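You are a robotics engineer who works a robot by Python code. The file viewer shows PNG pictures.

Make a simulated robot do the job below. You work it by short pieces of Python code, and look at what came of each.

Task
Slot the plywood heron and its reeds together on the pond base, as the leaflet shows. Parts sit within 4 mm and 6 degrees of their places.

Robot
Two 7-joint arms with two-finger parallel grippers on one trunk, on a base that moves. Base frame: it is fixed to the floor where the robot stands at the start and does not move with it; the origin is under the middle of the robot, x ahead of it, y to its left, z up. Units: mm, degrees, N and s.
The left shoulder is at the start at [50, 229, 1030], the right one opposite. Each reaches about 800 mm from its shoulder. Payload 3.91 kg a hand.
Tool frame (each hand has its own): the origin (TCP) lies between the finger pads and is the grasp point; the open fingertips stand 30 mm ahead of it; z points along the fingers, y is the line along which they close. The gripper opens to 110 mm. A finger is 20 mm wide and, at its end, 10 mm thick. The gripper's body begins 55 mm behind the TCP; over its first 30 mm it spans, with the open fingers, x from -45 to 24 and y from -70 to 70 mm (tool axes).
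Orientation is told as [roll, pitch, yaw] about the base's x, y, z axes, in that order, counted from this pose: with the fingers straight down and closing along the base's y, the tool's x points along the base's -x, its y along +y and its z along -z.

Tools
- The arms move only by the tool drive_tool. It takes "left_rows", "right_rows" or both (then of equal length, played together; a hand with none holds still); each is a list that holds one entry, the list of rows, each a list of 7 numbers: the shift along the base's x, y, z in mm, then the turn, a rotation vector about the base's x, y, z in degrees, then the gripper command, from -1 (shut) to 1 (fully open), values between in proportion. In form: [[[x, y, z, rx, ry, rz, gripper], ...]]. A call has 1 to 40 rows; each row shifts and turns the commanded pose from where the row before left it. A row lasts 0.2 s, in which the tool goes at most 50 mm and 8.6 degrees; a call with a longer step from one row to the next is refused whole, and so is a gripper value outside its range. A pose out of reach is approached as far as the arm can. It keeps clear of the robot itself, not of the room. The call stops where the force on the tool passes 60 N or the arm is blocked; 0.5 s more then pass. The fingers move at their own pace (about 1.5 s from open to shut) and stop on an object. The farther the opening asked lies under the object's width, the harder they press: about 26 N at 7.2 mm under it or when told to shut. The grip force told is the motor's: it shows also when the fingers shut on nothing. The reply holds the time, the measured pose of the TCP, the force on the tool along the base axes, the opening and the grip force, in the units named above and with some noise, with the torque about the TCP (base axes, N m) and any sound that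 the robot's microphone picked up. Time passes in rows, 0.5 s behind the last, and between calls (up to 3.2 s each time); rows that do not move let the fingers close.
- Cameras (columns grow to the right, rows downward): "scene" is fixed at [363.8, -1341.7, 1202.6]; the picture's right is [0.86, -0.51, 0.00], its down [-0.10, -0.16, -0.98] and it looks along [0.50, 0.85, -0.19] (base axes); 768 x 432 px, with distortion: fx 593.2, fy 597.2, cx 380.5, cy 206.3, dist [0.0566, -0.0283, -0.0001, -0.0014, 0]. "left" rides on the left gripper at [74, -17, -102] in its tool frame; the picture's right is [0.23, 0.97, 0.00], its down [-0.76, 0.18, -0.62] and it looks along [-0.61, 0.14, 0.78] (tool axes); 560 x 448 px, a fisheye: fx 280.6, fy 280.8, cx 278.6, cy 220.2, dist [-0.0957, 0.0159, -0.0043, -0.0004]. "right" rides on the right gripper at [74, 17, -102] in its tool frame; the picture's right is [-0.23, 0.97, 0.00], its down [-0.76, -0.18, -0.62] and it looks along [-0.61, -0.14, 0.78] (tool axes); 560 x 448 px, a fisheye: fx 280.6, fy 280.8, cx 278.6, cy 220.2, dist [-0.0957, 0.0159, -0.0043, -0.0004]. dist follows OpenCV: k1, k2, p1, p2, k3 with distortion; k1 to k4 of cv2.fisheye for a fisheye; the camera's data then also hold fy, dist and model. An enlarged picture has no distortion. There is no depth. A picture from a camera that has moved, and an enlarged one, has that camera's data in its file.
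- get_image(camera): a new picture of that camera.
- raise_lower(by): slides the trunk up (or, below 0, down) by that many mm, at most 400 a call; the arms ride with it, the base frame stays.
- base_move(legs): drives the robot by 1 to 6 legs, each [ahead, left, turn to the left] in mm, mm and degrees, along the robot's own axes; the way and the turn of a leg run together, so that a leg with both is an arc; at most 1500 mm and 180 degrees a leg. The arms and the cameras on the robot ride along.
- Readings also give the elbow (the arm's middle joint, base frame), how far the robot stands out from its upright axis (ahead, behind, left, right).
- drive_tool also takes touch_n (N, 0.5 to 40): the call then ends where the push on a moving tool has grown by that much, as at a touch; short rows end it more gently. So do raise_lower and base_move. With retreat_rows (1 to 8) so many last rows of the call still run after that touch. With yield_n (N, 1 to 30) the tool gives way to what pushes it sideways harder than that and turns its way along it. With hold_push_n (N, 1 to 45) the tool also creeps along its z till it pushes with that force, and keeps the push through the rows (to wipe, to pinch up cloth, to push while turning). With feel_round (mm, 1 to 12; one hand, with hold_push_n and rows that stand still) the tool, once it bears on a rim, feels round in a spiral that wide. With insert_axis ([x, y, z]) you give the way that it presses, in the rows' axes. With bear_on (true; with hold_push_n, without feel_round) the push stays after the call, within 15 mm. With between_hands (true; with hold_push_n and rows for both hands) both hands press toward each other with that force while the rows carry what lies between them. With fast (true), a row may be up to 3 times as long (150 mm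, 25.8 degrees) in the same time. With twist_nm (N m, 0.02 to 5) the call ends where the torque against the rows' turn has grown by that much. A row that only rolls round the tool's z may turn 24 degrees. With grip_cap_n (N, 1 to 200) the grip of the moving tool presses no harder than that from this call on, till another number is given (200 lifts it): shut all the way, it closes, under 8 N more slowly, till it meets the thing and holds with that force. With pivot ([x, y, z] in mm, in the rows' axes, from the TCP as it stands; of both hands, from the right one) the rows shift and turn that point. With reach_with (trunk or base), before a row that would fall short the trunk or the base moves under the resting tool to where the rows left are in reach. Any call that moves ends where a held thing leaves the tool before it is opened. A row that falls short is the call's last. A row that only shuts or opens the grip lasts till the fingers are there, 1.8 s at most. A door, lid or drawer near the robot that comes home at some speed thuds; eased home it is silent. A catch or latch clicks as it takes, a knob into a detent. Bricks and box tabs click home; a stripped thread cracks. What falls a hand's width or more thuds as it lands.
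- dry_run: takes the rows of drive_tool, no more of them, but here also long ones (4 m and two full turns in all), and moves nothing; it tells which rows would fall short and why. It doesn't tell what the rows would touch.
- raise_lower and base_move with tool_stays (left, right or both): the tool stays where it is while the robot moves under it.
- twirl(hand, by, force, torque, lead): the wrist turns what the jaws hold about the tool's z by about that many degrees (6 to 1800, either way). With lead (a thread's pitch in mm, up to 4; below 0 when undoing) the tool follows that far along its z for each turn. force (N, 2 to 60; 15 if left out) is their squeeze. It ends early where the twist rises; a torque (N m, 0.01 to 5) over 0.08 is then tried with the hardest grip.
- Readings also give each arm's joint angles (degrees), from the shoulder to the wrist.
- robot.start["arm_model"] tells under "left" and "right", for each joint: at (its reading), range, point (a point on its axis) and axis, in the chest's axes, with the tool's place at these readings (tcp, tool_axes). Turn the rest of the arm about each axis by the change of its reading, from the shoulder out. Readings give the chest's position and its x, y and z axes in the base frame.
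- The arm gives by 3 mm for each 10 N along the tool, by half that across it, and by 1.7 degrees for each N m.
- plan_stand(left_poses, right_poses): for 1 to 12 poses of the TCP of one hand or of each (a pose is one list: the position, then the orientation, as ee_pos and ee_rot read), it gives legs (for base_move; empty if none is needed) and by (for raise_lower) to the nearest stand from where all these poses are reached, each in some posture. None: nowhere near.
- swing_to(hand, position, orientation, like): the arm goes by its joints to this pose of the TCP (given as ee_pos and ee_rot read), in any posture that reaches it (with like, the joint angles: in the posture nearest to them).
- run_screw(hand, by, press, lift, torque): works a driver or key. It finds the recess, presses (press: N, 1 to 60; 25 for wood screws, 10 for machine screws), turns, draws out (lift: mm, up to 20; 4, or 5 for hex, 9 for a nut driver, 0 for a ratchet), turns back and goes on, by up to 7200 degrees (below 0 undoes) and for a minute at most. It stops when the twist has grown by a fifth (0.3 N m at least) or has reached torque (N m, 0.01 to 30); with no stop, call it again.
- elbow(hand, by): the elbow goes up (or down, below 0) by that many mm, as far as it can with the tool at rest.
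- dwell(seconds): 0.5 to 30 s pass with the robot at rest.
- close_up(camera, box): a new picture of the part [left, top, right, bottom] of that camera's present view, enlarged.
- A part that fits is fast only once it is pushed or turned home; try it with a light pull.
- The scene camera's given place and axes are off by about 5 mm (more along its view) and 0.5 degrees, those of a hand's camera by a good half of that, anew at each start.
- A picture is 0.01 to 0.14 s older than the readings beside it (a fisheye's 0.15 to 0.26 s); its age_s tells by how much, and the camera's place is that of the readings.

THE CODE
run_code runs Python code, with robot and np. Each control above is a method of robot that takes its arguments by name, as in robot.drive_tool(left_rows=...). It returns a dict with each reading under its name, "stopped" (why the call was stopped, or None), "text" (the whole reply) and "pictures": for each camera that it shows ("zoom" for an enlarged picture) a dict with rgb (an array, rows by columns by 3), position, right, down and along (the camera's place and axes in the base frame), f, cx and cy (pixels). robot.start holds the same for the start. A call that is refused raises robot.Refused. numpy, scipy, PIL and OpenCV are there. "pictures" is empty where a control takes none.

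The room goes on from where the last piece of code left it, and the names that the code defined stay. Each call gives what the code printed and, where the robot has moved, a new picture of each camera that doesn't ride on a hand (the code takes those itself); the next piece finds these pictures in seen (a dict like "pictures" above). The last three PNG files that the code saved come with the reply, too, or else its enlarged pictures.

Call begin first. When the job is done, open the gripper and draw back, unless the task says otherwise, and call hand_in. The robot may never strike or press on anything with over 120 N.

Request:
begin()

```text
The code runs in /workdir/runs/start0.
time: 0.0
left_ee_pos: [410.0, 63.5, 1103.0]
left_ee_rot: [0.0, 0.0, 0.0]
left_ft_force: [-0.2, 0.7, -0.2]
left_torque: [0.04, -0.01, 0.01]
left_grip_width: 110.1
left_grasp_force: 0.0
left_joint angles: [114.4, 20.1, -73.5, 85.3, -67.0, 115.2, -106.2]
left_elbow: [315.3, 320.8, 1157.6]
right_ee_pos: [375.4, -300.0, 1134.6]
right_ee_rot: [0.0, 0.0, 0.0]
right_ft_force: [0.7, 0.1, 0.7]
right_torque: [0.0, -0.02, -0.02]
right_grip_width: 110.2
right_grasp_force: 0.0
right_joint angles: [-12.7, 136.2, 38.0, 94.1, -42.8, 101.1, -149.9]
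right_elbow: [114.0, -434.9, 1252.6]
trunk travel left (down, up): [-250.0, 253.0]
robot x, y, heading: [-1.6, -1.5, 0.1]
stands out: [456.0, 295.0, 385.0, 509.0]
chest position: [-0.4, -0.7, 1030.2]
chest axes: [[1.0, 0.0, 0.0], [0.0, 1.0, 0.0], [0.0, 0.0, 1.0]]
at 0 s; pictures: scene
```

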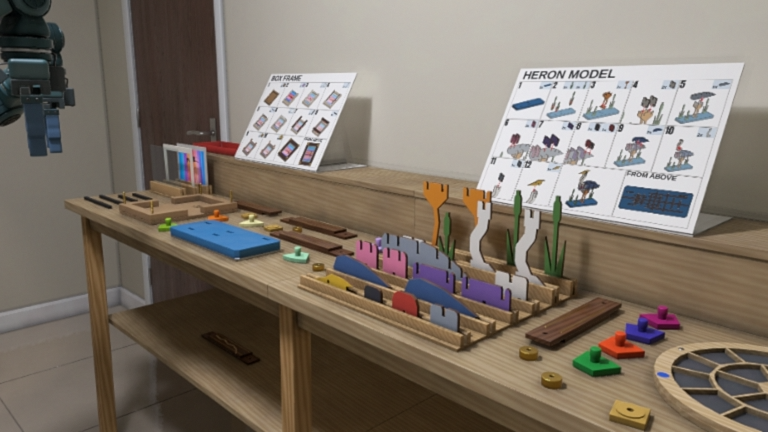

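```python
from PIL import Image
import cv2
def save(p,name):
    Image.fromarray(p['rgb']).save(name)
r=robot.close_up(camera='scene',box=[470,55,750,240])
save(r['pictures']['zoom'],'a.png')
print(r['text'])
r=robot.close_up(camera='scene',box=[290,170,590,360])
save(r['pictures']['zoom'],'b.png')
r=robot.close_up(camera='scene',box=[150,190,330,290])
save(r['pictures']['zoom'],'c.png')
print({k:v for k,v in r['pictures']['zoom'].items() if k!='rgb'}, r['pictures']['zoom']['rgb'].shape)
print(robot.start['arm_model'])
```

```text
2.38 times; it has an f, cx and cy of its own
{'position': array([  363.8, -1341.7,  1202.6]), 'right': array([ 0.8623, -0.5063,  0.    ]), 'down': array([-0.0954, -0.1625, -0.9821]), 'along': array([ 0.4972,  0.8469, -0.1885]), 'f': 2559.7, 'cx': 985.2, 'cy': 73.4, 'age_s': 0.071} (435, 768, 3)
{'left': {'at': [114.39, 20.09, -73.49, 85.29, -66.98, 115.16, -106.23], 'range': [[-66.0, 170.0], [-23.0, 147.0], [-147.0, 147.0], [2.0, 144.0], [-164.0, 164.0], [-115.0, 115.0], [-172.0, 172.0]], 'point': [[50.0, 164.6, 0.0], [50.0, 229.0, 0.0], [129.5, 260.9, 36.1], [318.8, 317.5, 128.1], [359.8, 242.3, 176.0], [411.2, 65.0, 262.8], [411.2, 65.0, 207.8]], 'axis': [[0.0, -1.0, 0.0], [-0.413, 0.0, 0.9107], [-0.8554, -0.3434, -0.3878], [0.4848, -0.2669, -0.8329], [-0.2521, 0.8692, -0.4253], [0.9604, 0.2786, 0.0003], [-0.0003, 0.0001, 1.0]], 'slides': [False, False, False, False, False, False, False], 'tcp': [411.2, 65.0, 72.8], 'tool_axes': [[-1.0, 0.0008, -0.0003], [0.0008, 1.0, -0.0001], [0.0003, -0.0001, -1.0]]}, 'right': {'at': [-12.71, 136.2, 38.04, 94.08, -42.83, 101.07, -149.86], 'range': [[-66.0, 170.0], [-23.0, 147.0], [-147.0, 147.0], [2.0, 144.0], [-164.0, 164.0], [-115.0, 115.0], [-172.0, 172.0]], 'point': [[50.0, -164.6, 0.0], [50.0, -229.0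, 0.0], [64.8, -293.4, 65.5], [116.5, -434.7, 223.1], [202.3, -400.5, 256.0], [375.4, -300.0, 295.1], [375.4, -300.0, 240.1]], 'axis': [[0.0, -1.0, 0.0], [-0.9755, 0.0, 0.22], [0.1588, -0.6922, 0.7041], [-0.4812, 0.5684, 0.6673], [0.8486, 0.4929, 0.1921], [-0.5023, 0.8647, 0.0001], [0.0, 0.0001, -1.0]], 'slides': [False, False, False, False, False, False, False], 'tcp': [375.4, -299.9, 105.1], 'tool_axes': [[-1.0, -0.0001, 0.0], [-0.0001, 1.0, 0.0001], [0.0, 0.0001, -1.0]]}}
at 0 s; pictures: a.png, b.png, c.png
```

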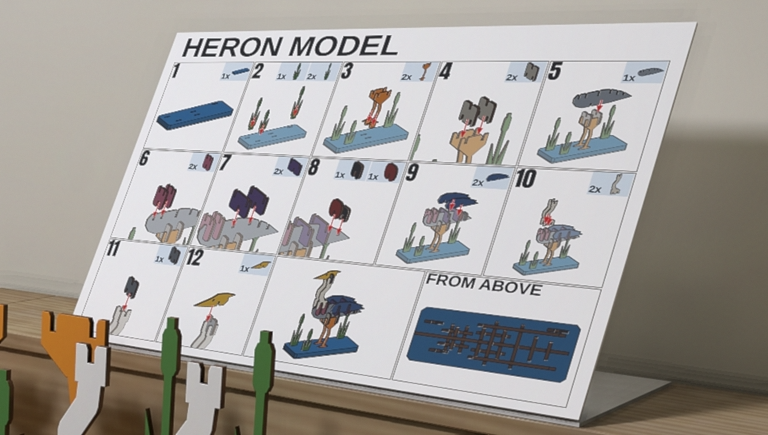

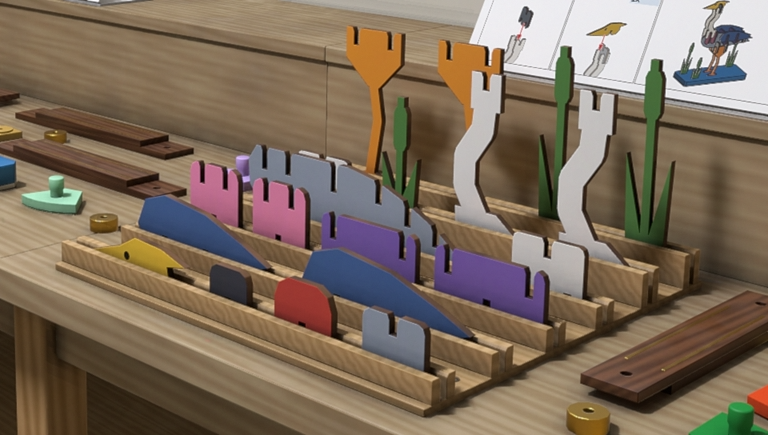

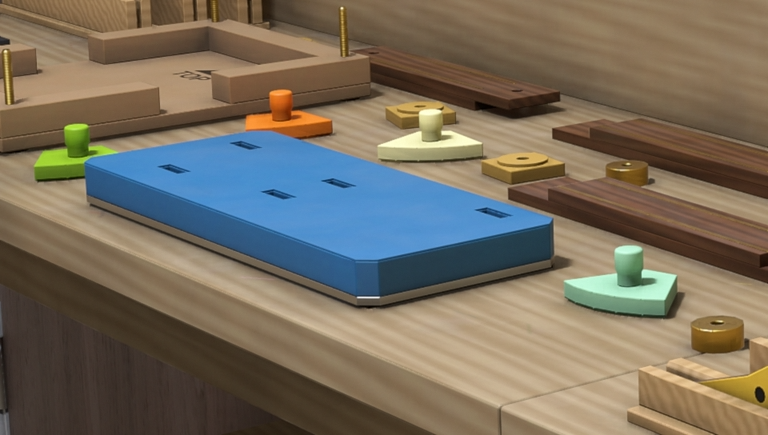

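```python
def zoom(cam,box,name=None):
    r=robot.close_up(camera=cam,box=[int(b) for b in box]); p=r['pictures']['zoom']
    if name: save(p,name)
    return p
zoom('scene',[500,72,628,144],'a.png')
zoom('scene',[610,75,738,147],'b.png')
zoom('scene',[490,115,618,187],'c.png')
```

```text
at 0 s; pictures: a.png, b.png, c.png
```

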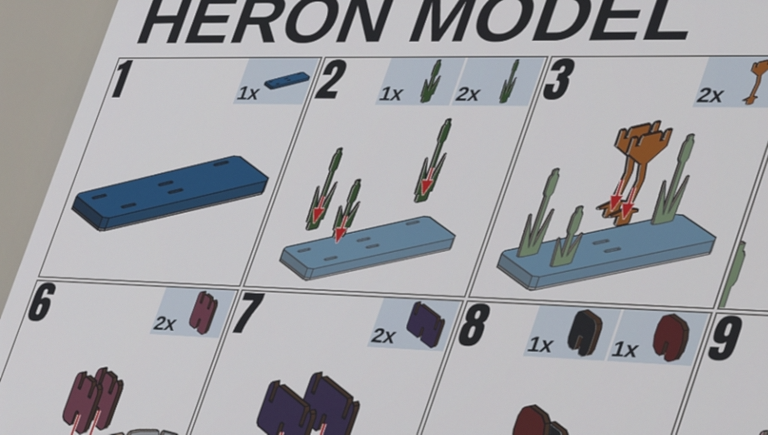

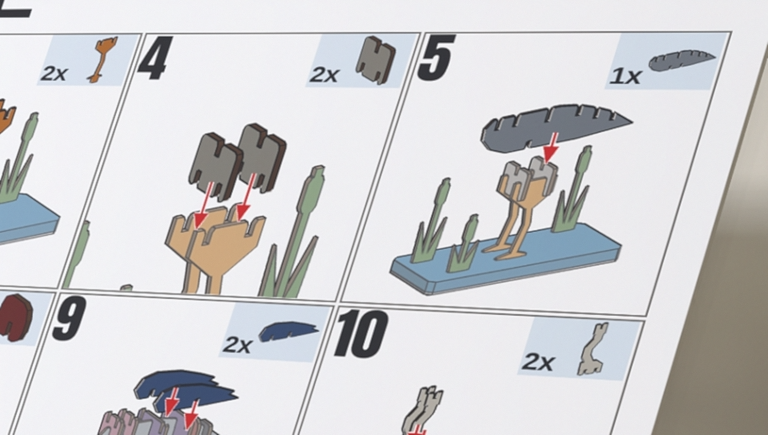

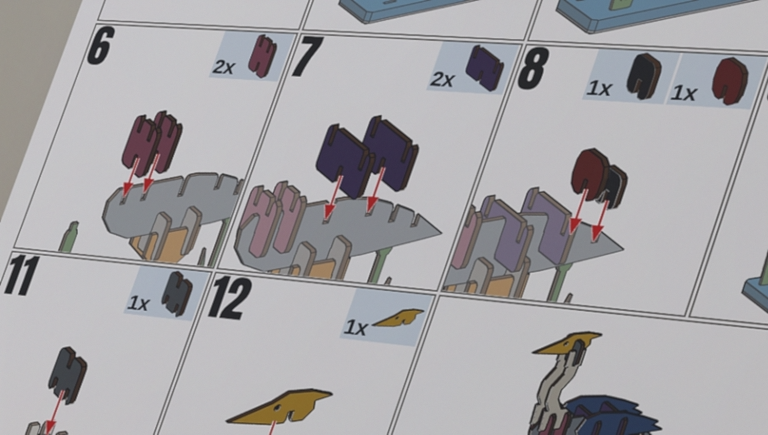

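```python
zoom('scene',[600,120,728,192],'a.png')
zoom('scene',[560,160,708,235],'b.png')
pl=robot.get_image(camera='left')['pictures']['left']; pr=robot.get_image(camera='right')['pictures']['right']
Image.fromarray(np.hstack([pl['rgb'],pr['rgb']])).save('c.png')
print({k:v for k,v in pr.items() if k!='rgb'})
```

```text
{'position': array([ 302.1, -284.3, 1237.4]), 'right': array([ 2.267e-01,  9.740e-01, -1.000e-04]), 'down': array([ 0.7619, -0.1774,  0.6229]), 'along': array([ 0.6067, -0.1412, -0.7823]), 'f': 280.6, 'cx': 278.6, 'cy': 220.2, 'fy': 280.8, 'dist': array([-0.0957,  0.0159, -0.0043, -0.0004]), 'model': 'fisheye', 'age_s': 0.197}
at 0 s; pictures: a.png, b.png, c.png
```

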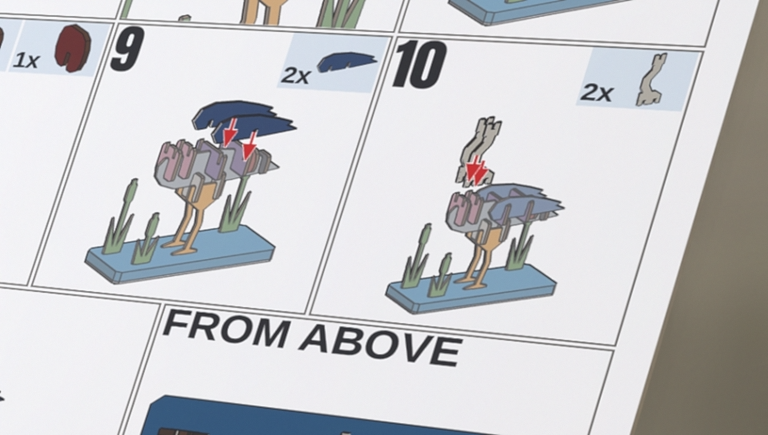

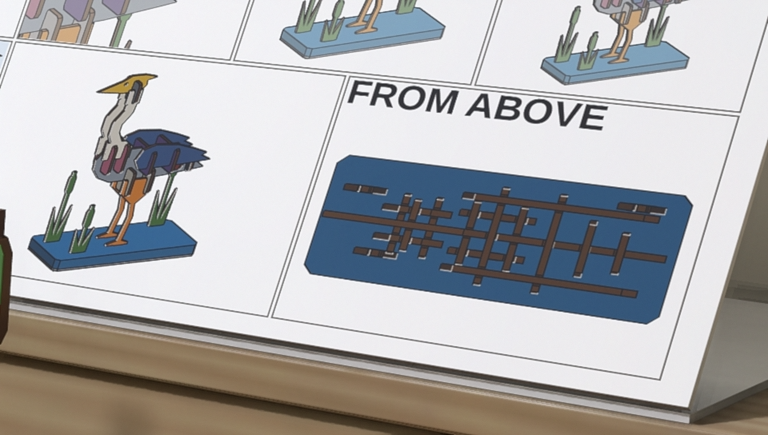

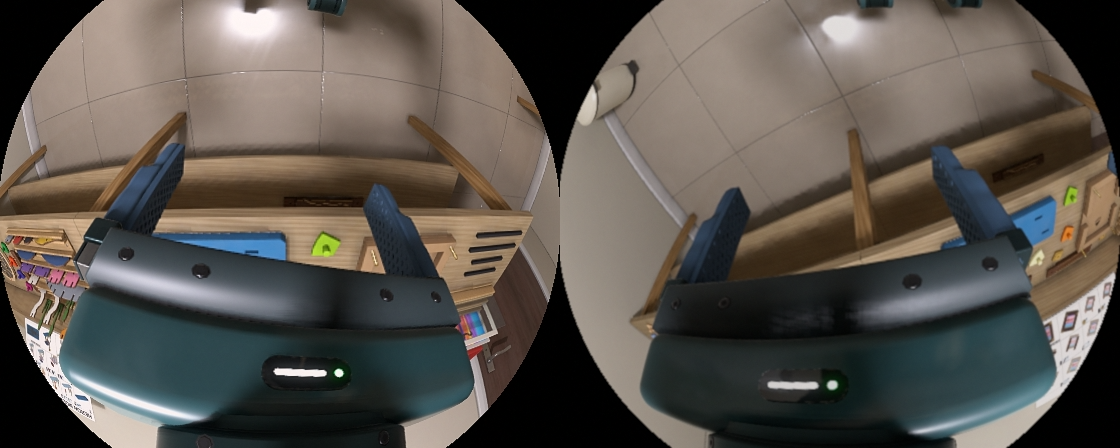

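```python
import time
from scipy.spatial.transform import Rotation as Rot
from scipy.optimize import least_squares
np.set_printoptions(precision=2,suppress=True,linewidth=160)
def camR(p): return np.array([p['right'],p['down'],p['along']]).T
def rays(p,uv):
    uv=np.atleast_2d(np.array(uv,float))
    K=np.array([[p['f'],0,p['cx']],[0,p.get('fy',p['f']),p['cy']],[0,0,1]])
    if p.get('model')=='fisheye':
        n=cv2.fisheye.undistortPoints(uv.reshape(-1,1,2),K,np.array(p['dist'],float)).reshape(-1,2)
    elif 'dist' in p:
        n=cv2.undistortPoints(uv.reshape(-1,1,2),K,np.array(p['dist'],float)).reshape(-1,2)
    else:
        n=(uv-[p['cx'],p['cy']])/[K[0,0],K[1,1]]
    d=np.c_[n,np.ones(len(n))]@camR(p).T
    return d/np.linalg.norm(d,axis=1)[:,None]
def proj(p,X):
    X=np.atleast_2d(np.array(X,float)); c=(X-p['position'])@camR(p)
    fx,fy=p['f'],p.get('fy',p['f'])
    if p.get('model')=='fisheye':
        r=np.hypot(c[:,0],c[:,1]); th=np.arctan2(r,c[:,2]); k=p['dist']
        td=th*(1+k[0]*th**2+k[1]*th**4+k[2]*th**6+k[3]*th**8)
        n=c[:,:2]*(td/np.maximum(r,1e-9))[:,None]
    else:
        n=c[:,:2]/c[:,2:]
        if 'dist' in p:
            k=p['dist']; r2=(n**2).sum(1); x,y=n.T; f=1+k[0]*r2+k[1]*r2**2+k[4]*r2**3
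            n=np.c_[x*f+2*k[2]*x*y+k[3]*(r2+2*x*x), y*f+k[2]*(r2+2*y*y)+2*k[3]*x*y]
    return n*[fx,fy]+[p['cx'],p['cy']]
def onplane(p,uv,ax,val):
    d=rays(p,uv); t=(val-p['position'][ax])/d[:,ax]
    return p['position']+d*t[:,None]
def tri(obs):
    A=np.zeros((3,3));b=np.zeros(3)
    for p,uv in obs:
        d=rays(p,uv)[0]; M=np.eye(3)-np.outer(d,d); A+=M; b+=M@p['position']
    X=np.linalg.solve(A,b)
    return X,[round(float(np.linalg.norm(np.cross(X-p['position'],rays(p,uv)[0]))),2) for p,uv in obs]
ps=robot.start['pictures']['scene']
X,e=tri([(ps,(166,221)),(pl,(326,243))]); print(X,e)
z=X[2]-15
print(onplane(ps,[(66,200),(440,395),(171,238),(235,260),(280,251),(299,283),(461,349),(575,296),(212,190),(700,305)],2,z))
print(robot.start.keys())
```

```text
[634.73 194.97 877.39] [9.93, 9.93]
[[ 455.39  781.62  862.39]
 [ 742.49 -831.7   862.39]
 [ 632.98   96.62  862.39]
 [ 706.13 -165.2   862.39]
 [ 811.24 -145.92  862.39]
 [ 760.8  -372.57  862.39]
 [ 840.03 -745.82  862.39]
 [1139.5  -674.29  862.39]
 [ 902.39  748.52  862.39]
 [1281.22 -804.08  862.39]]
dict_keys(['stopped', 'text', 'time', 'left_ee_pos', 'left_ee_rot', 'left_ft_force', 'left_torque', 'left_grip_width', 'left_grasp_force', 'left_joint angles', 'left_elbow', 'right_ee_pos', 'right_ee_rot', 'right_ft_force', 'right_torque', 'right_grip_width', 'right_grasp_force', 'right_joint angles', 'right_elbow', 'trunk travel left (down, up)', 'robot x, y, heading', 'stands out', 'chest position', 'chest axes', 'pictures', 'arm_model'])
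at 0 s; pictures: none, as the robot has not moved
```

```python
R0=np.diag([-1.,1,-1])
def rpy2R(r): return Rot.from_euler('xyz',r,degrees=True).as_matrix()@R0
def R2rpy(R): return Rot.from_matrix(R@R0).as_euler('xyz',degrees=True)
def rv(v): return Rot.from_rotvec(np.radians(v)).as_matrix()
def Rz(a): return rv([0,0,a])
S={'last':robot.start}
G={'left':1.0,'right':1.0}
def upd(r):
    if 'left_ee_pos' in r: S['last']=r
    return r
def pose(h,r=None):
    r=r or S['last']; return np.array(r[h+'_ee_pos'],float), rpy2R(r[h+'_ee_rot'])
def drive(h,rows,**k):
    rows=[[float(x) for x in row] for row in rows]
    r=upd(robot.drive_tool(**{h+'_rows':[rows]},**k)); G[h]=rows[-1][6]
    if r['stopped']: print('STOP:',r['stopped'])
    return r
def mkrows(h,dp,dr,step=40,astep=7,g=None):
    n=int(max(1,np.ceil(np.linalg.norm(dp)/step),np.ceil(np.linalg.norm(dr)/astep)))
    g=G[h] if g is None else g
    return [list(np.array(dp)/n)+list(np.array(dr)/n)+[g]]*n
def goto(h,p=None,R=None,step=40,astep=7,g=None,**k):
    p0,Rc=pose(h)
    dp=np.zeros(3) if p is None else np.array(p,float)-p0
    dr=np.zeros(3) if R is None else np.degrees(Rot.from_matrix(R@Rc.T).as_rotvec())
    rows=mkrows(h,dp,dr,step,astep,g)
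    for i in range(0,len(rows),40):
        r=drive(h,rows[i:i+40],**k)
        if r['stopped']: break
    return r
def dry(h,p=None,R=None):
    p0,Rc=pose(h)
    dp=np.zeros(3) if p is None else np.array(p,float)-p0
    dr=np.zeros(3) if R is None else np.degrees(Rot.from_matrix(R@Rc.T).as_rotvec())
    rows=[[float(x) for x in row] for row in mkrows(h,dp,dr)]
    return robot.dry_run(**{h+'_rows':[rows]})['text']
def st(h=None):
    r=S['last']
    for hh in ([h] if h else ['left','right']):
        print(hh,r[hh+'_ee_pos'],r[hh+'_ee_rot'],'F',r[hh+'_ft_force'],'T',r[hh+'_torque'],'w',r[hh+'_grip_width'],r[hh+'_grasp_force'],'q',r[hh+'_joint angles'],'elb',r[hh+'_elbow'])
    print('t',r['time'],'robot',r['robot x, y, heading'],'out',r['stands out'],'chest',r['chest position'])
def img(c):
    r=robot.get_image(camera=c); upd(r); return r['pictures'][c]
print(onplane(pr,[(316,5),(405,5)],2,60), onplane(pl,[(325,15)],2,60))
r=upd(robot.raise_lower(by=150)); print(r['text'])
print(dry('left',[560,0,1200],rpy2R([0,0,10])))
print(dry('right',[540,-400,1230],rpy2R([0,0,10])))
print(robot.get_image(camera='left').keys())
```

```text
[[166.4  -97.3   60.  ]
 [168.84 314.79  60.  ]] [[176.07 198.05  60.  ]]
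time: 2.4
left_ee_pos: [411.3, 65.4, 1252.6]
left_ee_rot: [0.0, 0.0, 0.0]
left_ft_force: [-0.2, 0.4, -0.4]
left_torque: [0.06, 0.0, 0.0]
left_grip_width: 110.1
left_grasp_force: 0.1
left_joint angles: [114.5, 20.0, -73.4, 85.1, -66.9, 115.3, -106.3]
left_elbow: [320.4, 319.3, 1308.4]
right_ee_pos: [375.5, -300.3, 1284.3]
right_ee_rot: [0.0, 0.0, 0.0]
right_ft_force: [-0.5, 0.3, -0.8]
right_torque: [-0.06, 0.02, -0.03]
right_grip_width: 110.2
right_grasp_force: 0.0
right_joint angles: [-12.7, 136.3, 38.0, 93.9, -42.7, 101.2, -149.9]
right_elbow: [114.7, -433.8, 1401.1]
trunk travel left (down, up): [-400.0, 103.0]
robot x, y, heading: [-1.6, -1.5, 0.1]
stands out: [456.0, 295.0, 385.0, 509.0]
chest position: [-0.7, 0.1, 1178.2]
chest axes: [[1.0, 0.0, -0.0001], [0.0, 1.0, 0.0], [0.0001, 0.0, 1.0]]
every row is in reach
right hand would fall short: row 5 (row 5: joint 6, 7 at its end (1 is at the shoulder); short by 33.0 mm and 2.0 degrees; another posture of the arm reaches the last pose; with reach_with the robot looks for a place from which the rows are in reach)
dict_keys(['stopped', 'text', 'taken', 'pictures'])
at 2 s; pictures: scene
```

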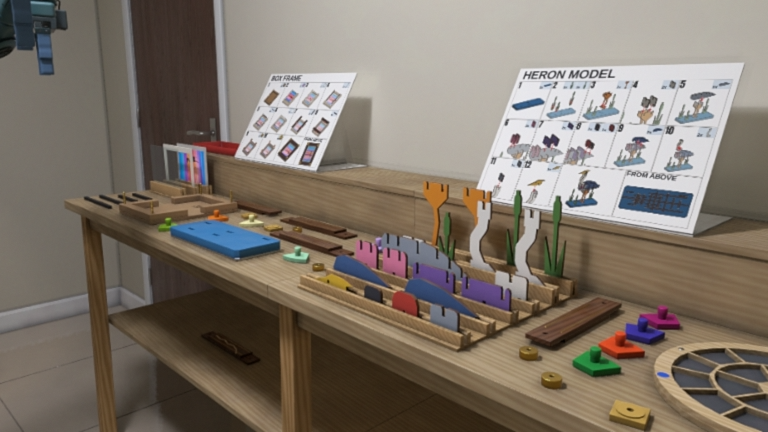

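```python
r=upd(robot.base_move(legs=[[80,-150,10]])); print(r['stopped']); st()
print(dry('left',[600,-60,1200],rpy2R([0,0,10])))
r=goto('left',[600,-60,1200],rpy2R([0,0,10])); st('left'); print(r['pictures'].keys())
pl=img('left'); save(pl,'a.png')
print(robot.get_image(camera='left')['taken'])
```

```text
None
left [485.4, -6.5, 1254.0] [0.0, 0.0, 9.8] F [-0.2, 0.4, 0.0] T [0.03, -0.02, 0.01] w 110.1 0.1 q [114.5, 20.0, -73.4, 85.0, -66.9, 115.4, -106.3] elb [353.7, 223.4, 1309.1]
right [514.0, -373.6, 1284.9] [0.0, 0.0, 10.0] F [0.2, 0.4, 0.5] T [-0.01, 0.0, 0.01] w 110.2 0.0 q [-12.6, 136.3, 38.1, 93.8, -42.7, 101.3, -149.9] elb [280.0, -548.6, 1401.8]
t 4.7 robot [93.1, -142.7, 9.8] out [456.0, 295.0, 385.0, 509.0] chest [91.8, -142.5, 1178.4]
every row is in reach
left [601.0, -59.0, 1200.0] [0.1, 0.1, 9.8] F [-0.5, 0.2, -0.1] T [0.0, 0.02, 0.02] w 110.1 0.0 q [115.7, 1.6, -92.7, 53.5, -67.8, 103.7, -126.1] elb [379.7, 127.0, 1311.6]
t 5.9 robot [93.3, -143.0, 9.8] out [563.0, 295.0, 295.0, 509.0] chest [91.7, -142.5, 1178.9]
dict_keys([])
at 6 s; pictures: scene, a.png
```

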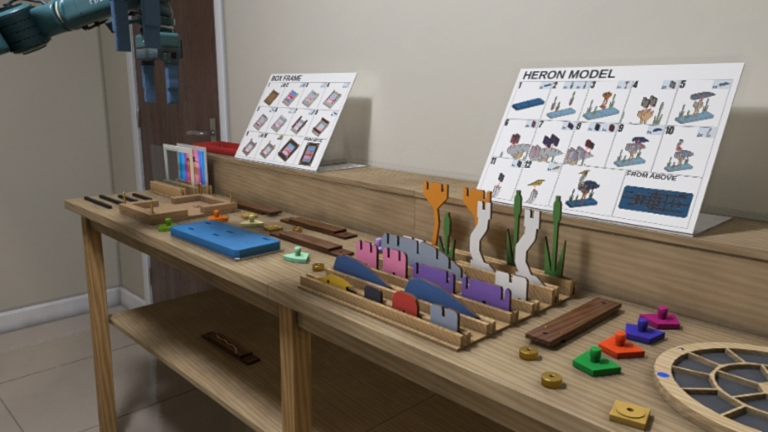

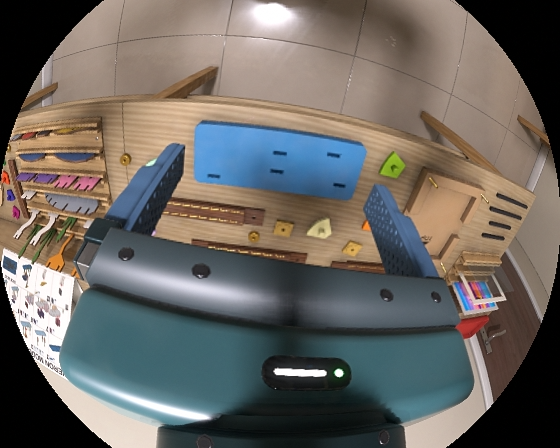

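```python
zl1=zoom('left',[185,95,375,225],'a.png')
zs1=zoom('scene',[160,200,290,273],'b.png')
print({k:v for k,v in zl1.items() if k!='rgb'}, zl1['rgb'].shape)
```

```text
{'position': array([ 531.3,  -88.7, 1302.7]), 'right': array([-0.39,  0.92,  0.  ]), 'down': array([0.72, 0.3 , 0.62]), 'along': array([ 0.57,  0.25, -0.78]), 'f': 710.5, 'cx': 275.3, 'cy': 458.0, 'age_s': 0.229} (560, 560, 3)
at 6 s; pictures: a.png, b.png
```

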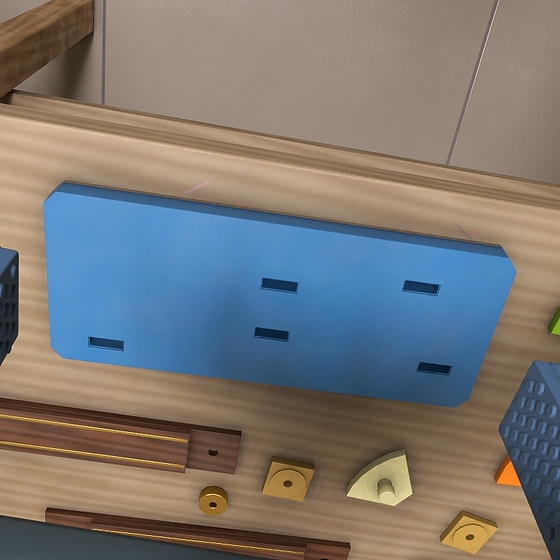

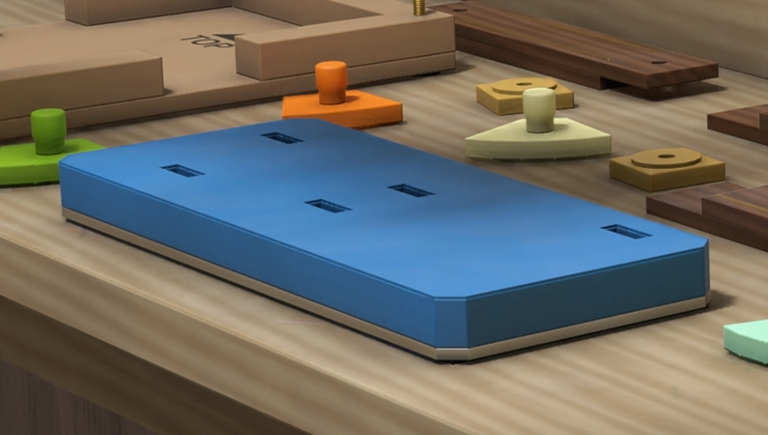

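```python
L=[(106,344),(271,334),(279.5,286),(434,368.5),(421.5,288)]
Sx=[(626,231.5),(411,190),(328,205.5),(282.5,138),(183,171)]
for a,b in zip(L,Sx): print(tri([(zl1,a),(zs1,b)]))
AM=robot.start['arm_model']
def fk(h,q,full=False):
    m=AM[h]; R=np.eye(3); t=np.zeros(3); pts=[]; axs=[]
    for i in range(7):
        a=np.array(m['axis'][i]); a=a/np.linalg.norm(a); p=np.array(m['point'][i])
        pts.append(R@p+t); axs.append(R@a)
        Ri=rv(a*(q[i]-m['at'][i])); t=R@(p-Ri@p)+t; R=R@Ri
    P=R@np.array(m['tcp'])+t; RR=R@np.array(m['tool_axes']).T
    return (P,RR,np.array(pts),np.array(axs)) if full else (P,RR)
r=S['last']
for h in ['left','right']:
    P,R=fk(h,r[h+'_joint angles']); C=np.array(r['chest axes']).T
    print(C@P+r['chest position'],R2rpy(C@R),r[h+'_ee_pos'])
```

```text
(array([795.75, -99.91, 880.68]), [1.55, 1.55])
(array([744.02,  -0.86, 882.94]), [1.17, 1.17])
(array([709.87,  -9.06, 882.91]), [0.62, 0.62])
(array([723.85, 111.81, 884.71]), [0.83, 0.83])
(array([675.19,  74.07, 884.18]), [0.2, 0.2])
[ 600.2   -59.39 1200.11] [0.13 0.15 9.83] [601.0, -59.0, 1200.0]
[ 512.76 -373.64 1285.3 ] [ 0.03 -0.01  9.83] [513.9, -373.5, 1285.2]
at 6 s; pictures: none, as the robot has not moved
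```

```python
r=upd(robot.base_move(legs=[[130,-520,0]])); print(r['stopped']); st()
pl=img('left'); save(pl,'a.png')
pr=img('right'); save(pr,'b.png')
```

```text
None
left [817.3, -544.8, 1199.5] [0.0, 0.0, 9.8] F [-0.3, -0.9, -0.2] T [-0.03, -0.02, 0.0] w 110.1 0.0 q [115.7, 1.6, -92.6, 53.6, -67.9, 103.5, -126.0] elb [595.6, -357.1, 1315.1]
right [728.9, -857.6, 1286.8] [0.0, 0.0, 10.0] F [0.2, -0.1, 0.0] T [-0.01, 0.0, -0.02] w 110.2 0.0 q [-12.6, 136.3, 38.1, 93.9, -42.7, 101.2, -149.9] elb [495.2, -1038.0, 1402.1]
t 10.9 robot [307.8, -627.1, 9.8] out [563.0, 295.0, 295.0, 508.0] chest [306.5, -627.7, 1179.2]
at 11 s; pictures: scene, a.png, b.png
```

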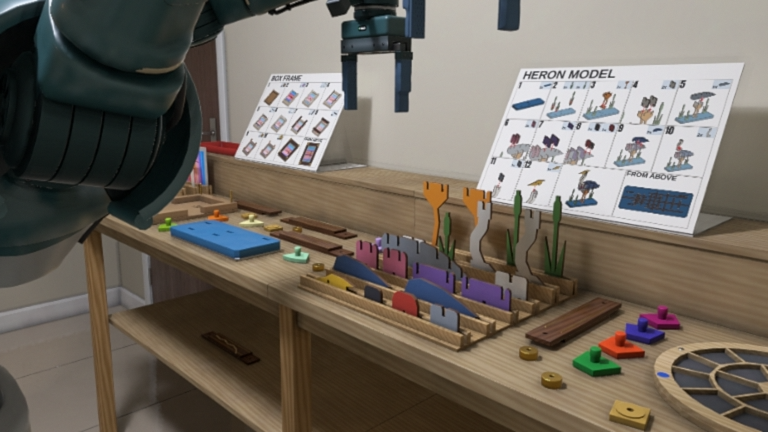

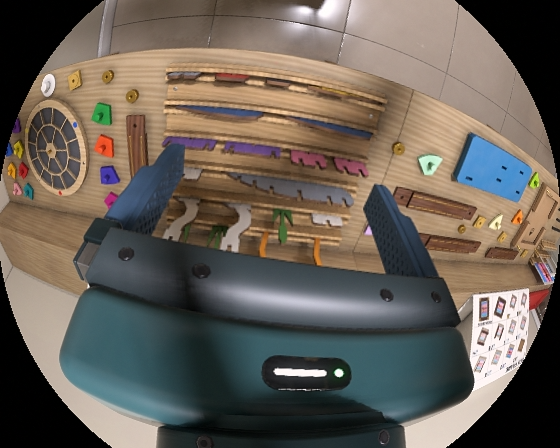

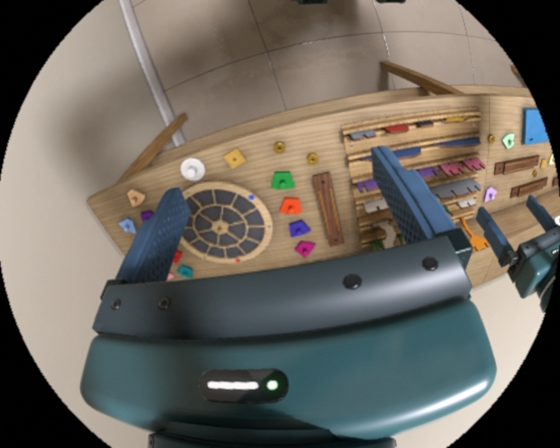

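```python
def flip(p):
    q=dict(p); H,W=p['rgb'].shape[:2]
    q['rgb']=np.ascontiguousarray(p['rgb'][::-1,::-1]); q['right']=-np.array(p['right']); q['down']=-np.array(p['down'])
    q['cx']=W-1-p['cx']; q['cy']=H-1-p['cy']; return q
zr1=flip(zoom('left',[150,40,400,290])); save(zr1,'a.png')
print(onplane(pl,[(100,58),(200,49),(300,60),(400,85),(480,120)],2,857))
print(onplane(pr,[(110,186),(250,128),(400,97),(500,88)],2,857))
zs2=zoom('scene',[290,230,430,320],'b.png')
zs3=zoom('scene',[420,170,590,290],'c.png')
```

```text
[[ 851.82 -885.97  857.  ]
 [ 803.58 -684.94  857.  ]
 [ 768.37 -528.03  857.  ]
 [ 722.96 -358.65  857.  ]
 [ 667.34 -153.2   857.  ]]
[[  935.29 -1309.88   857.  ]
 [  836.04  -921.51   857.  ]
 [  765.85  -610.64   857.  ]
 [  681.03  -296.24   857.  ]]
at 11 s; pictures: a.png, b.png, c.png
```

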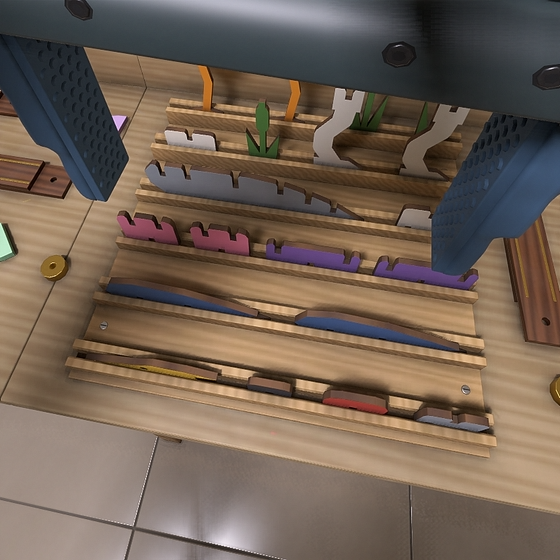

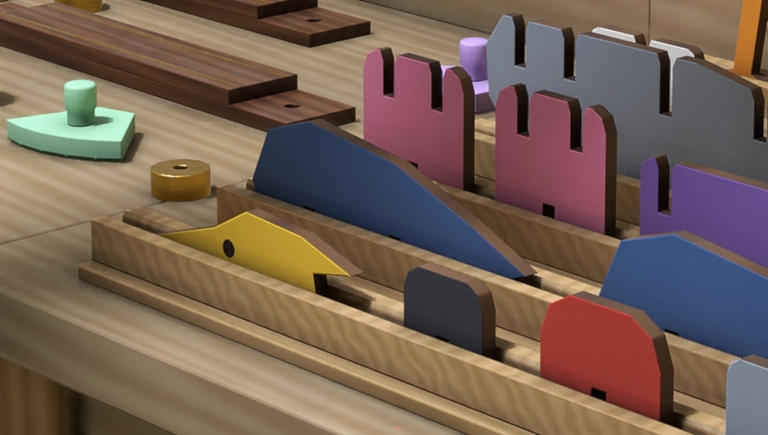

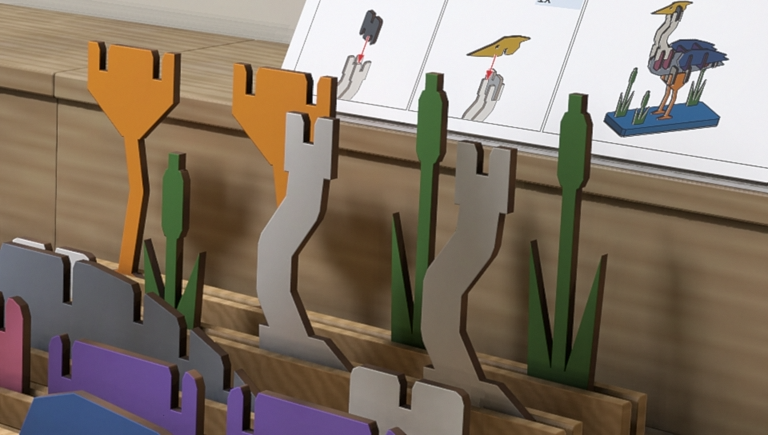

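```python
TH=14.0
RT=Rz(TH)
def W(u,v,z): return RT@np.array([u,v,z],float)
def T(X): return np.array(X,float)@RT
def TR(r): return RT@rpy2R(r)
r=upd(robot.base_move(legs=[[0,0,TH-S['last']['robot x, y, heading'][2]]])); st()
print(T(pose('left')[0]),T(pose('right')[0]))
print(dry('left',W(600,-650,1180),TR([0,35,0])))
print(dry('left',W(780,-700,1200),TR([0,-60,0])))
```

```text
left [808.5, -509.7, 1200.7] [0.0, 0.0, 13.9] F [0.1, 0.1, 1.0] T [0.0, 0.0, 0.01] w 110.1 0.3 q [115.7, 1.6, -92.6, 53.6, -67.9, 103.5, -126.0] elb [575.7, -335.7, 1314.9]
right [745.4, -828.8, 1283.9] [0.0, 0.0, 14.2] F [0.0, -0.7, -0.8] T [0.05, 0.01, 0.01] w 110.2 0.1 q [-12.7, 136.3, 38.0, 93.9, -42.7, 101.2, -149.9] elb [526.0, -1021.6, 1400.0]
t 11.9 robot [307.2, -628.3, 14.0] out [563.0, 295.0, 295.0, 509.0] chest [308.3, -628.3, 1178.8]
[ 661.18 -690.15 1200.7 ] [ 522.75 -984.51 1283.9 ]
every row is in reach
every row is in reach
at 12 s; pictures: scene
```

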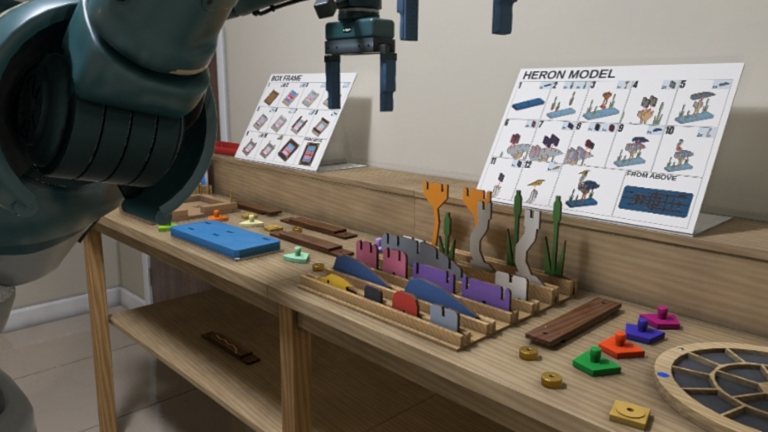

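```python
goto('left',W(600,-650,1180),TR([0,35,0])); pb=img('left'); save(pb,'a.png')
goto('left',W(640,-680,1200),TR([0,0,0]))
goto('left',W(800,-700,1220),TR([0,-60,0])); pl=img('left'); save(flip(pl),'b.png'); st('left')
```

```text
left [945.9, -485.4, 1220.0] [-0.2, -60.1, 14.5] F [-0.1, 0.6, 0.2] T [-0.02, -0.03, -0.02] w 110.1 0.0 q [130.8, -2.1, -128.6, 70.4, -98.8, 49.1, -97.3] elb [542.5, -362.2, 1371.2]
t 17.3 robot [307.2, -628.2, 14.0] out [685.0, 295.0, 295.0, 509.0] chest [307.3, -627.0, 1180.0]
at 17 s; pictures: scene, a.png, b.png
```

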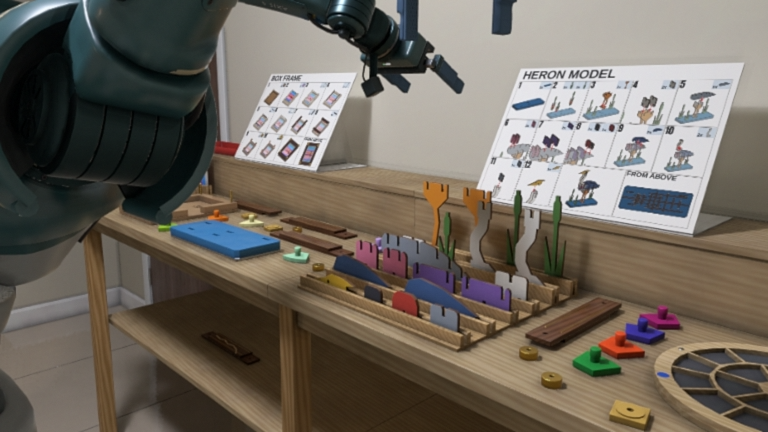

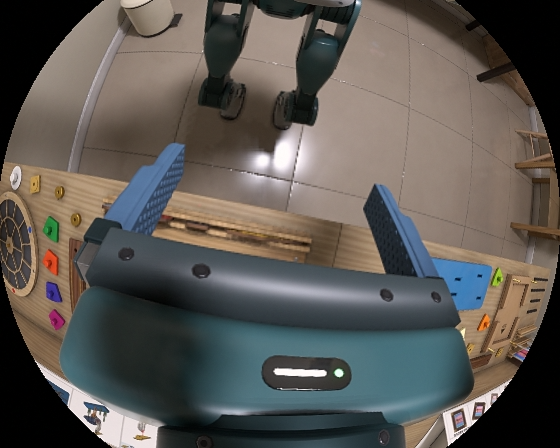

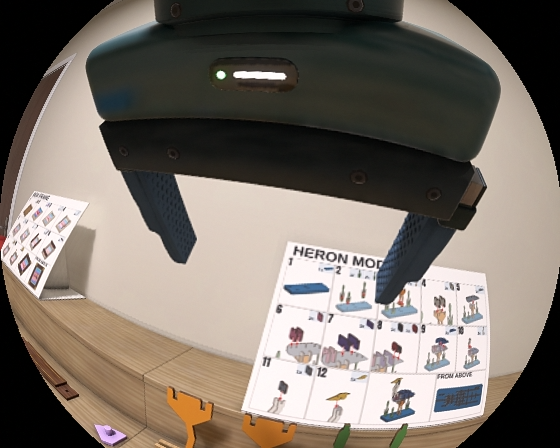

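```python
print(dry('left',W(790,-800,1220),TR([0,-68,-20])))
goto('left',W(790,-800,1220),TR([0,-68,-20])); pl=img('left'); st('left')
save(flip(pl),'a.png')
```

```text
every row is in reach
left [960.0, -585.5, 1219.9] [0.8, -68.0, -6.9] F [0.5, 0.2, 1.0] T [-0.01, -0.01, 0.03] w 110.1 0.1 q [126.0, -5.6, -123.4, 68.8, -113.8, 35.6, -96.4] elb [559.5, -378.4, 1349.5]
t 18.7 robot [307.2, -628.2, 14.0] out [694.0, 295.0, 295.0, 509.0] chest [307.2, -626.9, 1180.3]
at 19 s; pictures: scene, a.png
```

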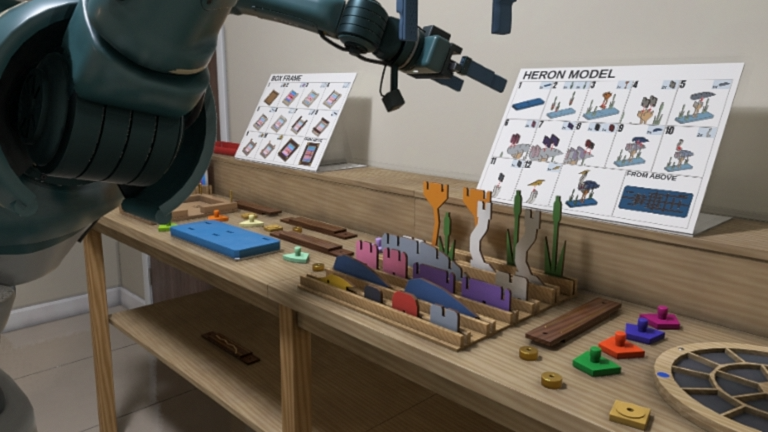

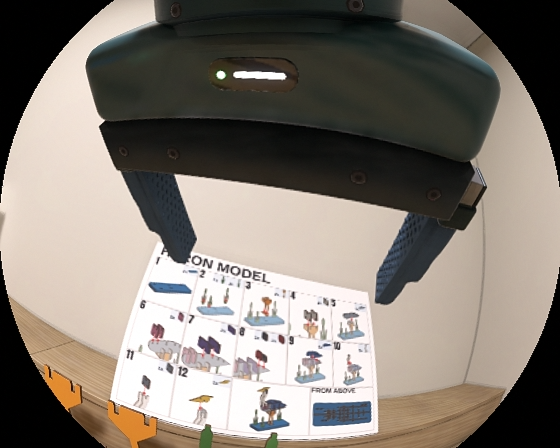

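```python
def zoomf(cam,cx,cy,s):
    x=559-cx; y=447-cy
    return flip(zoom(cam,[max(0,x-s/2),max(0,y-s/2),min(560,x+s/2),min(448,y+s/2)]))
def hs(ps,name): Image.fromarray(np.hstack([p['rgb'] if isinstance(p,dict) else p for p in ps])).save(name)
hs([zoomf('left',220,298,64),zoomf('left',268,305,64),zoomf('left',330,318,76)],'a.png')
hs([zoomf('left',180,345,90),zoomf('left',258,355,64),zoomf('left',330,365,80)],'b.png')
hs([zoomf('left',175,395,100),zoomf('left',268,410,60),zoomf('left',341,410,66)],'c.png')
```

```text
at 19 s; pictures: a.png, b.png, c.png
```

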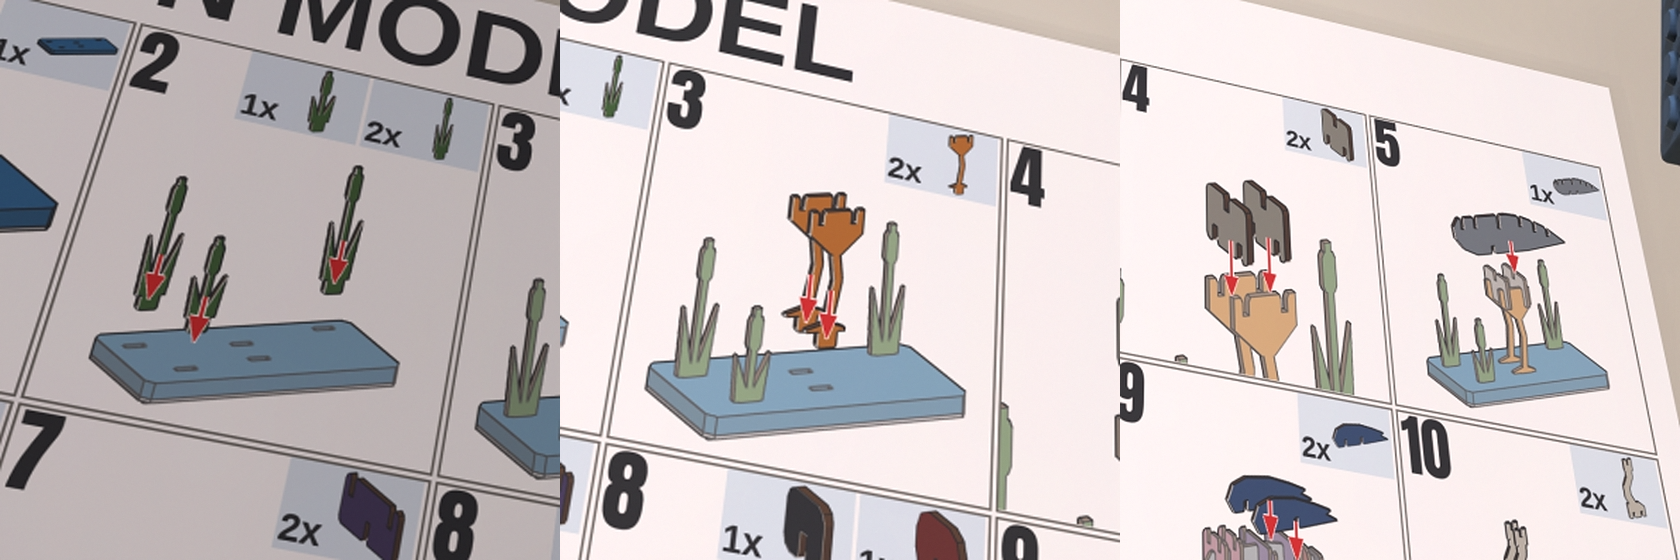

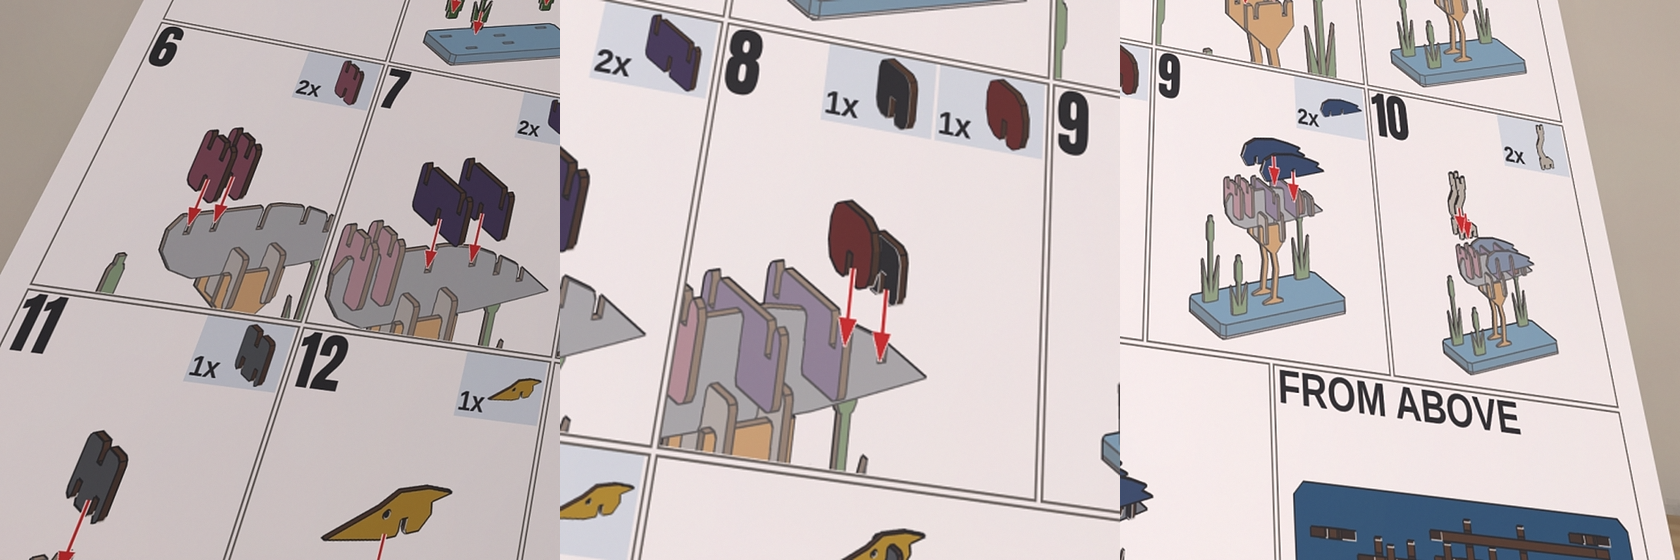

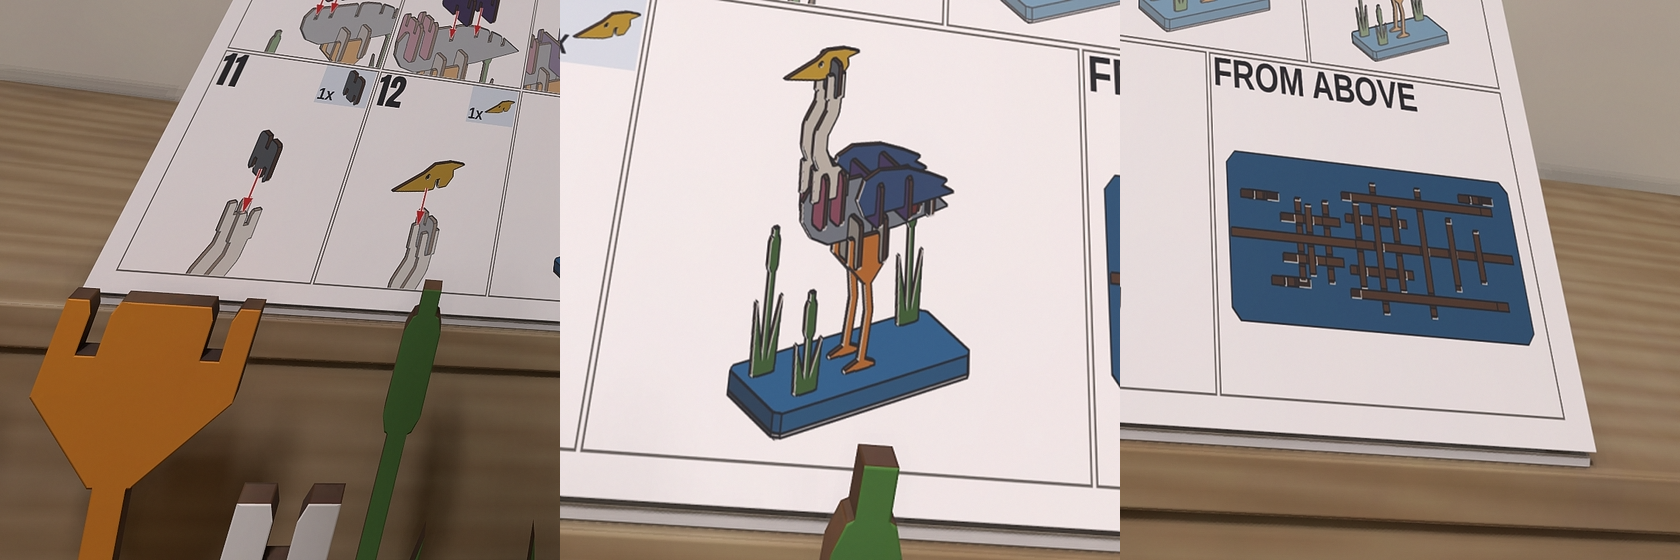

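```python
np.set_printoptions(precision=4)
for i in range(4):
    p=robot.get_image(camera='left')['pictures']['left']; print(p['position'],p['along'],p['right'])
p=zoom('left',[200,100,300,200]); print(p['position'],p['along'],p['right'],p['f'],p['cx'],p['cy'])
for i in range(5):
    r=upd(robot.dwell(seconds=0.5)); p=robot.get_image(camera='left')['pictures']['left']
    P,R=pose('left'); print(r['left_ee_pos'],r['left_ee_rot'],r['right_ee_pos'],r['right_ee_rot'],r['robot x, y, heading'],p['position'],(p['position']-P)@R)
np.set_printoptions(precision=2)
far=list(W(960,-850,1040))+[0,0,TH+90]
print(robot.plan_stand(right_poses=[[float(x) for x in far]])['text'])
far=list(W(960,-850,1040))+[0,0,TH-90]
print(robot.plan_stand(right_poses=[[float(x) for x in far]])['text'])
```

```text
[ 836.6 -588.9 1189.7] [0.9623 0.0381 0.2693] [ 0.0183  0.9788 -0.204 ]
[ 836.6 -588.9 1189.7] [0.9623 0.0381 0.2693] [ 0.0183  0.9788 -0.204 ]
[ 836.6 -588.9 1189.7] [0.9623 0.0381 0.2693] [ 0.0183  0.9788 -0.204 ]
[ 836.6 -588.9 1189.7] [0.9623 0.0381 0.2693] [ 0.0183  0.9788 -0.204 ]
[ 836.6 -588.9 1189.7] [0.9623 0.0381 0.2693] [ 0.0183  0.9788 -0.204 ] 1357.9 438.8 657.8
[960.0, -585.7, 1219.6] [0.7, -67.9, -6.8] [745.0, -826.7, 1285.9] [0.0, 0.0, 14.2] [307.2, -628.2, 14.0] [ 836.6 -589.1 1189.4] [  73.9292  -16.7422 -102.0065]
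[960.0, -585.6, 1219.6] [0.7, -67.9, -6.8] [745.0, -826.7, 1285.9] [0.0, 0.0, 14.2] [307.2, -628.2, 14.0] [ 836.6 -589.  1189.5] [  73.8365  -16.7417 -102.0442]
[960.0, -585.5, 1219.7] [0.7, -67.9, -6.8] [745.0, -826.7, 1285.9] [0.0, 0.0, 14.2] [307.2, -628.2, 14.0] [ 836.6 -589.  1189.5] [  73.9247  -16.8416 -101.9968]
[960.0, -585.5, 1219.7] [0.7, -67.9, -6.8] [745.0, -826.7, 1285.9] [0.0, 0.0, 14.2] [307.2, -628.2, 14.0] [ 836.6 -589.  1189.5] [  73.9247  -16.8416 -101.9968]
[960.0, -585.5, 1219.7] [0.7, -67.9, -6.8] [745.0, -826.7, 1285.9] [0.0, 0.0, 14.2] [307.2, -628.2, 14.0] [ 836.6 -589.  1189.5] [  73.9247  -16.8416 -101.9968]
legs: [[225.0, 0.0, 0.0], [0.0, 0.0, 15.0]]
by: 0.0
legs: [[225.0, 0.0, 0.0], [0.0, 0.0, 15.0]]
by: 0.0
at 21 s; pictures: scene, 059_zoom.png
```

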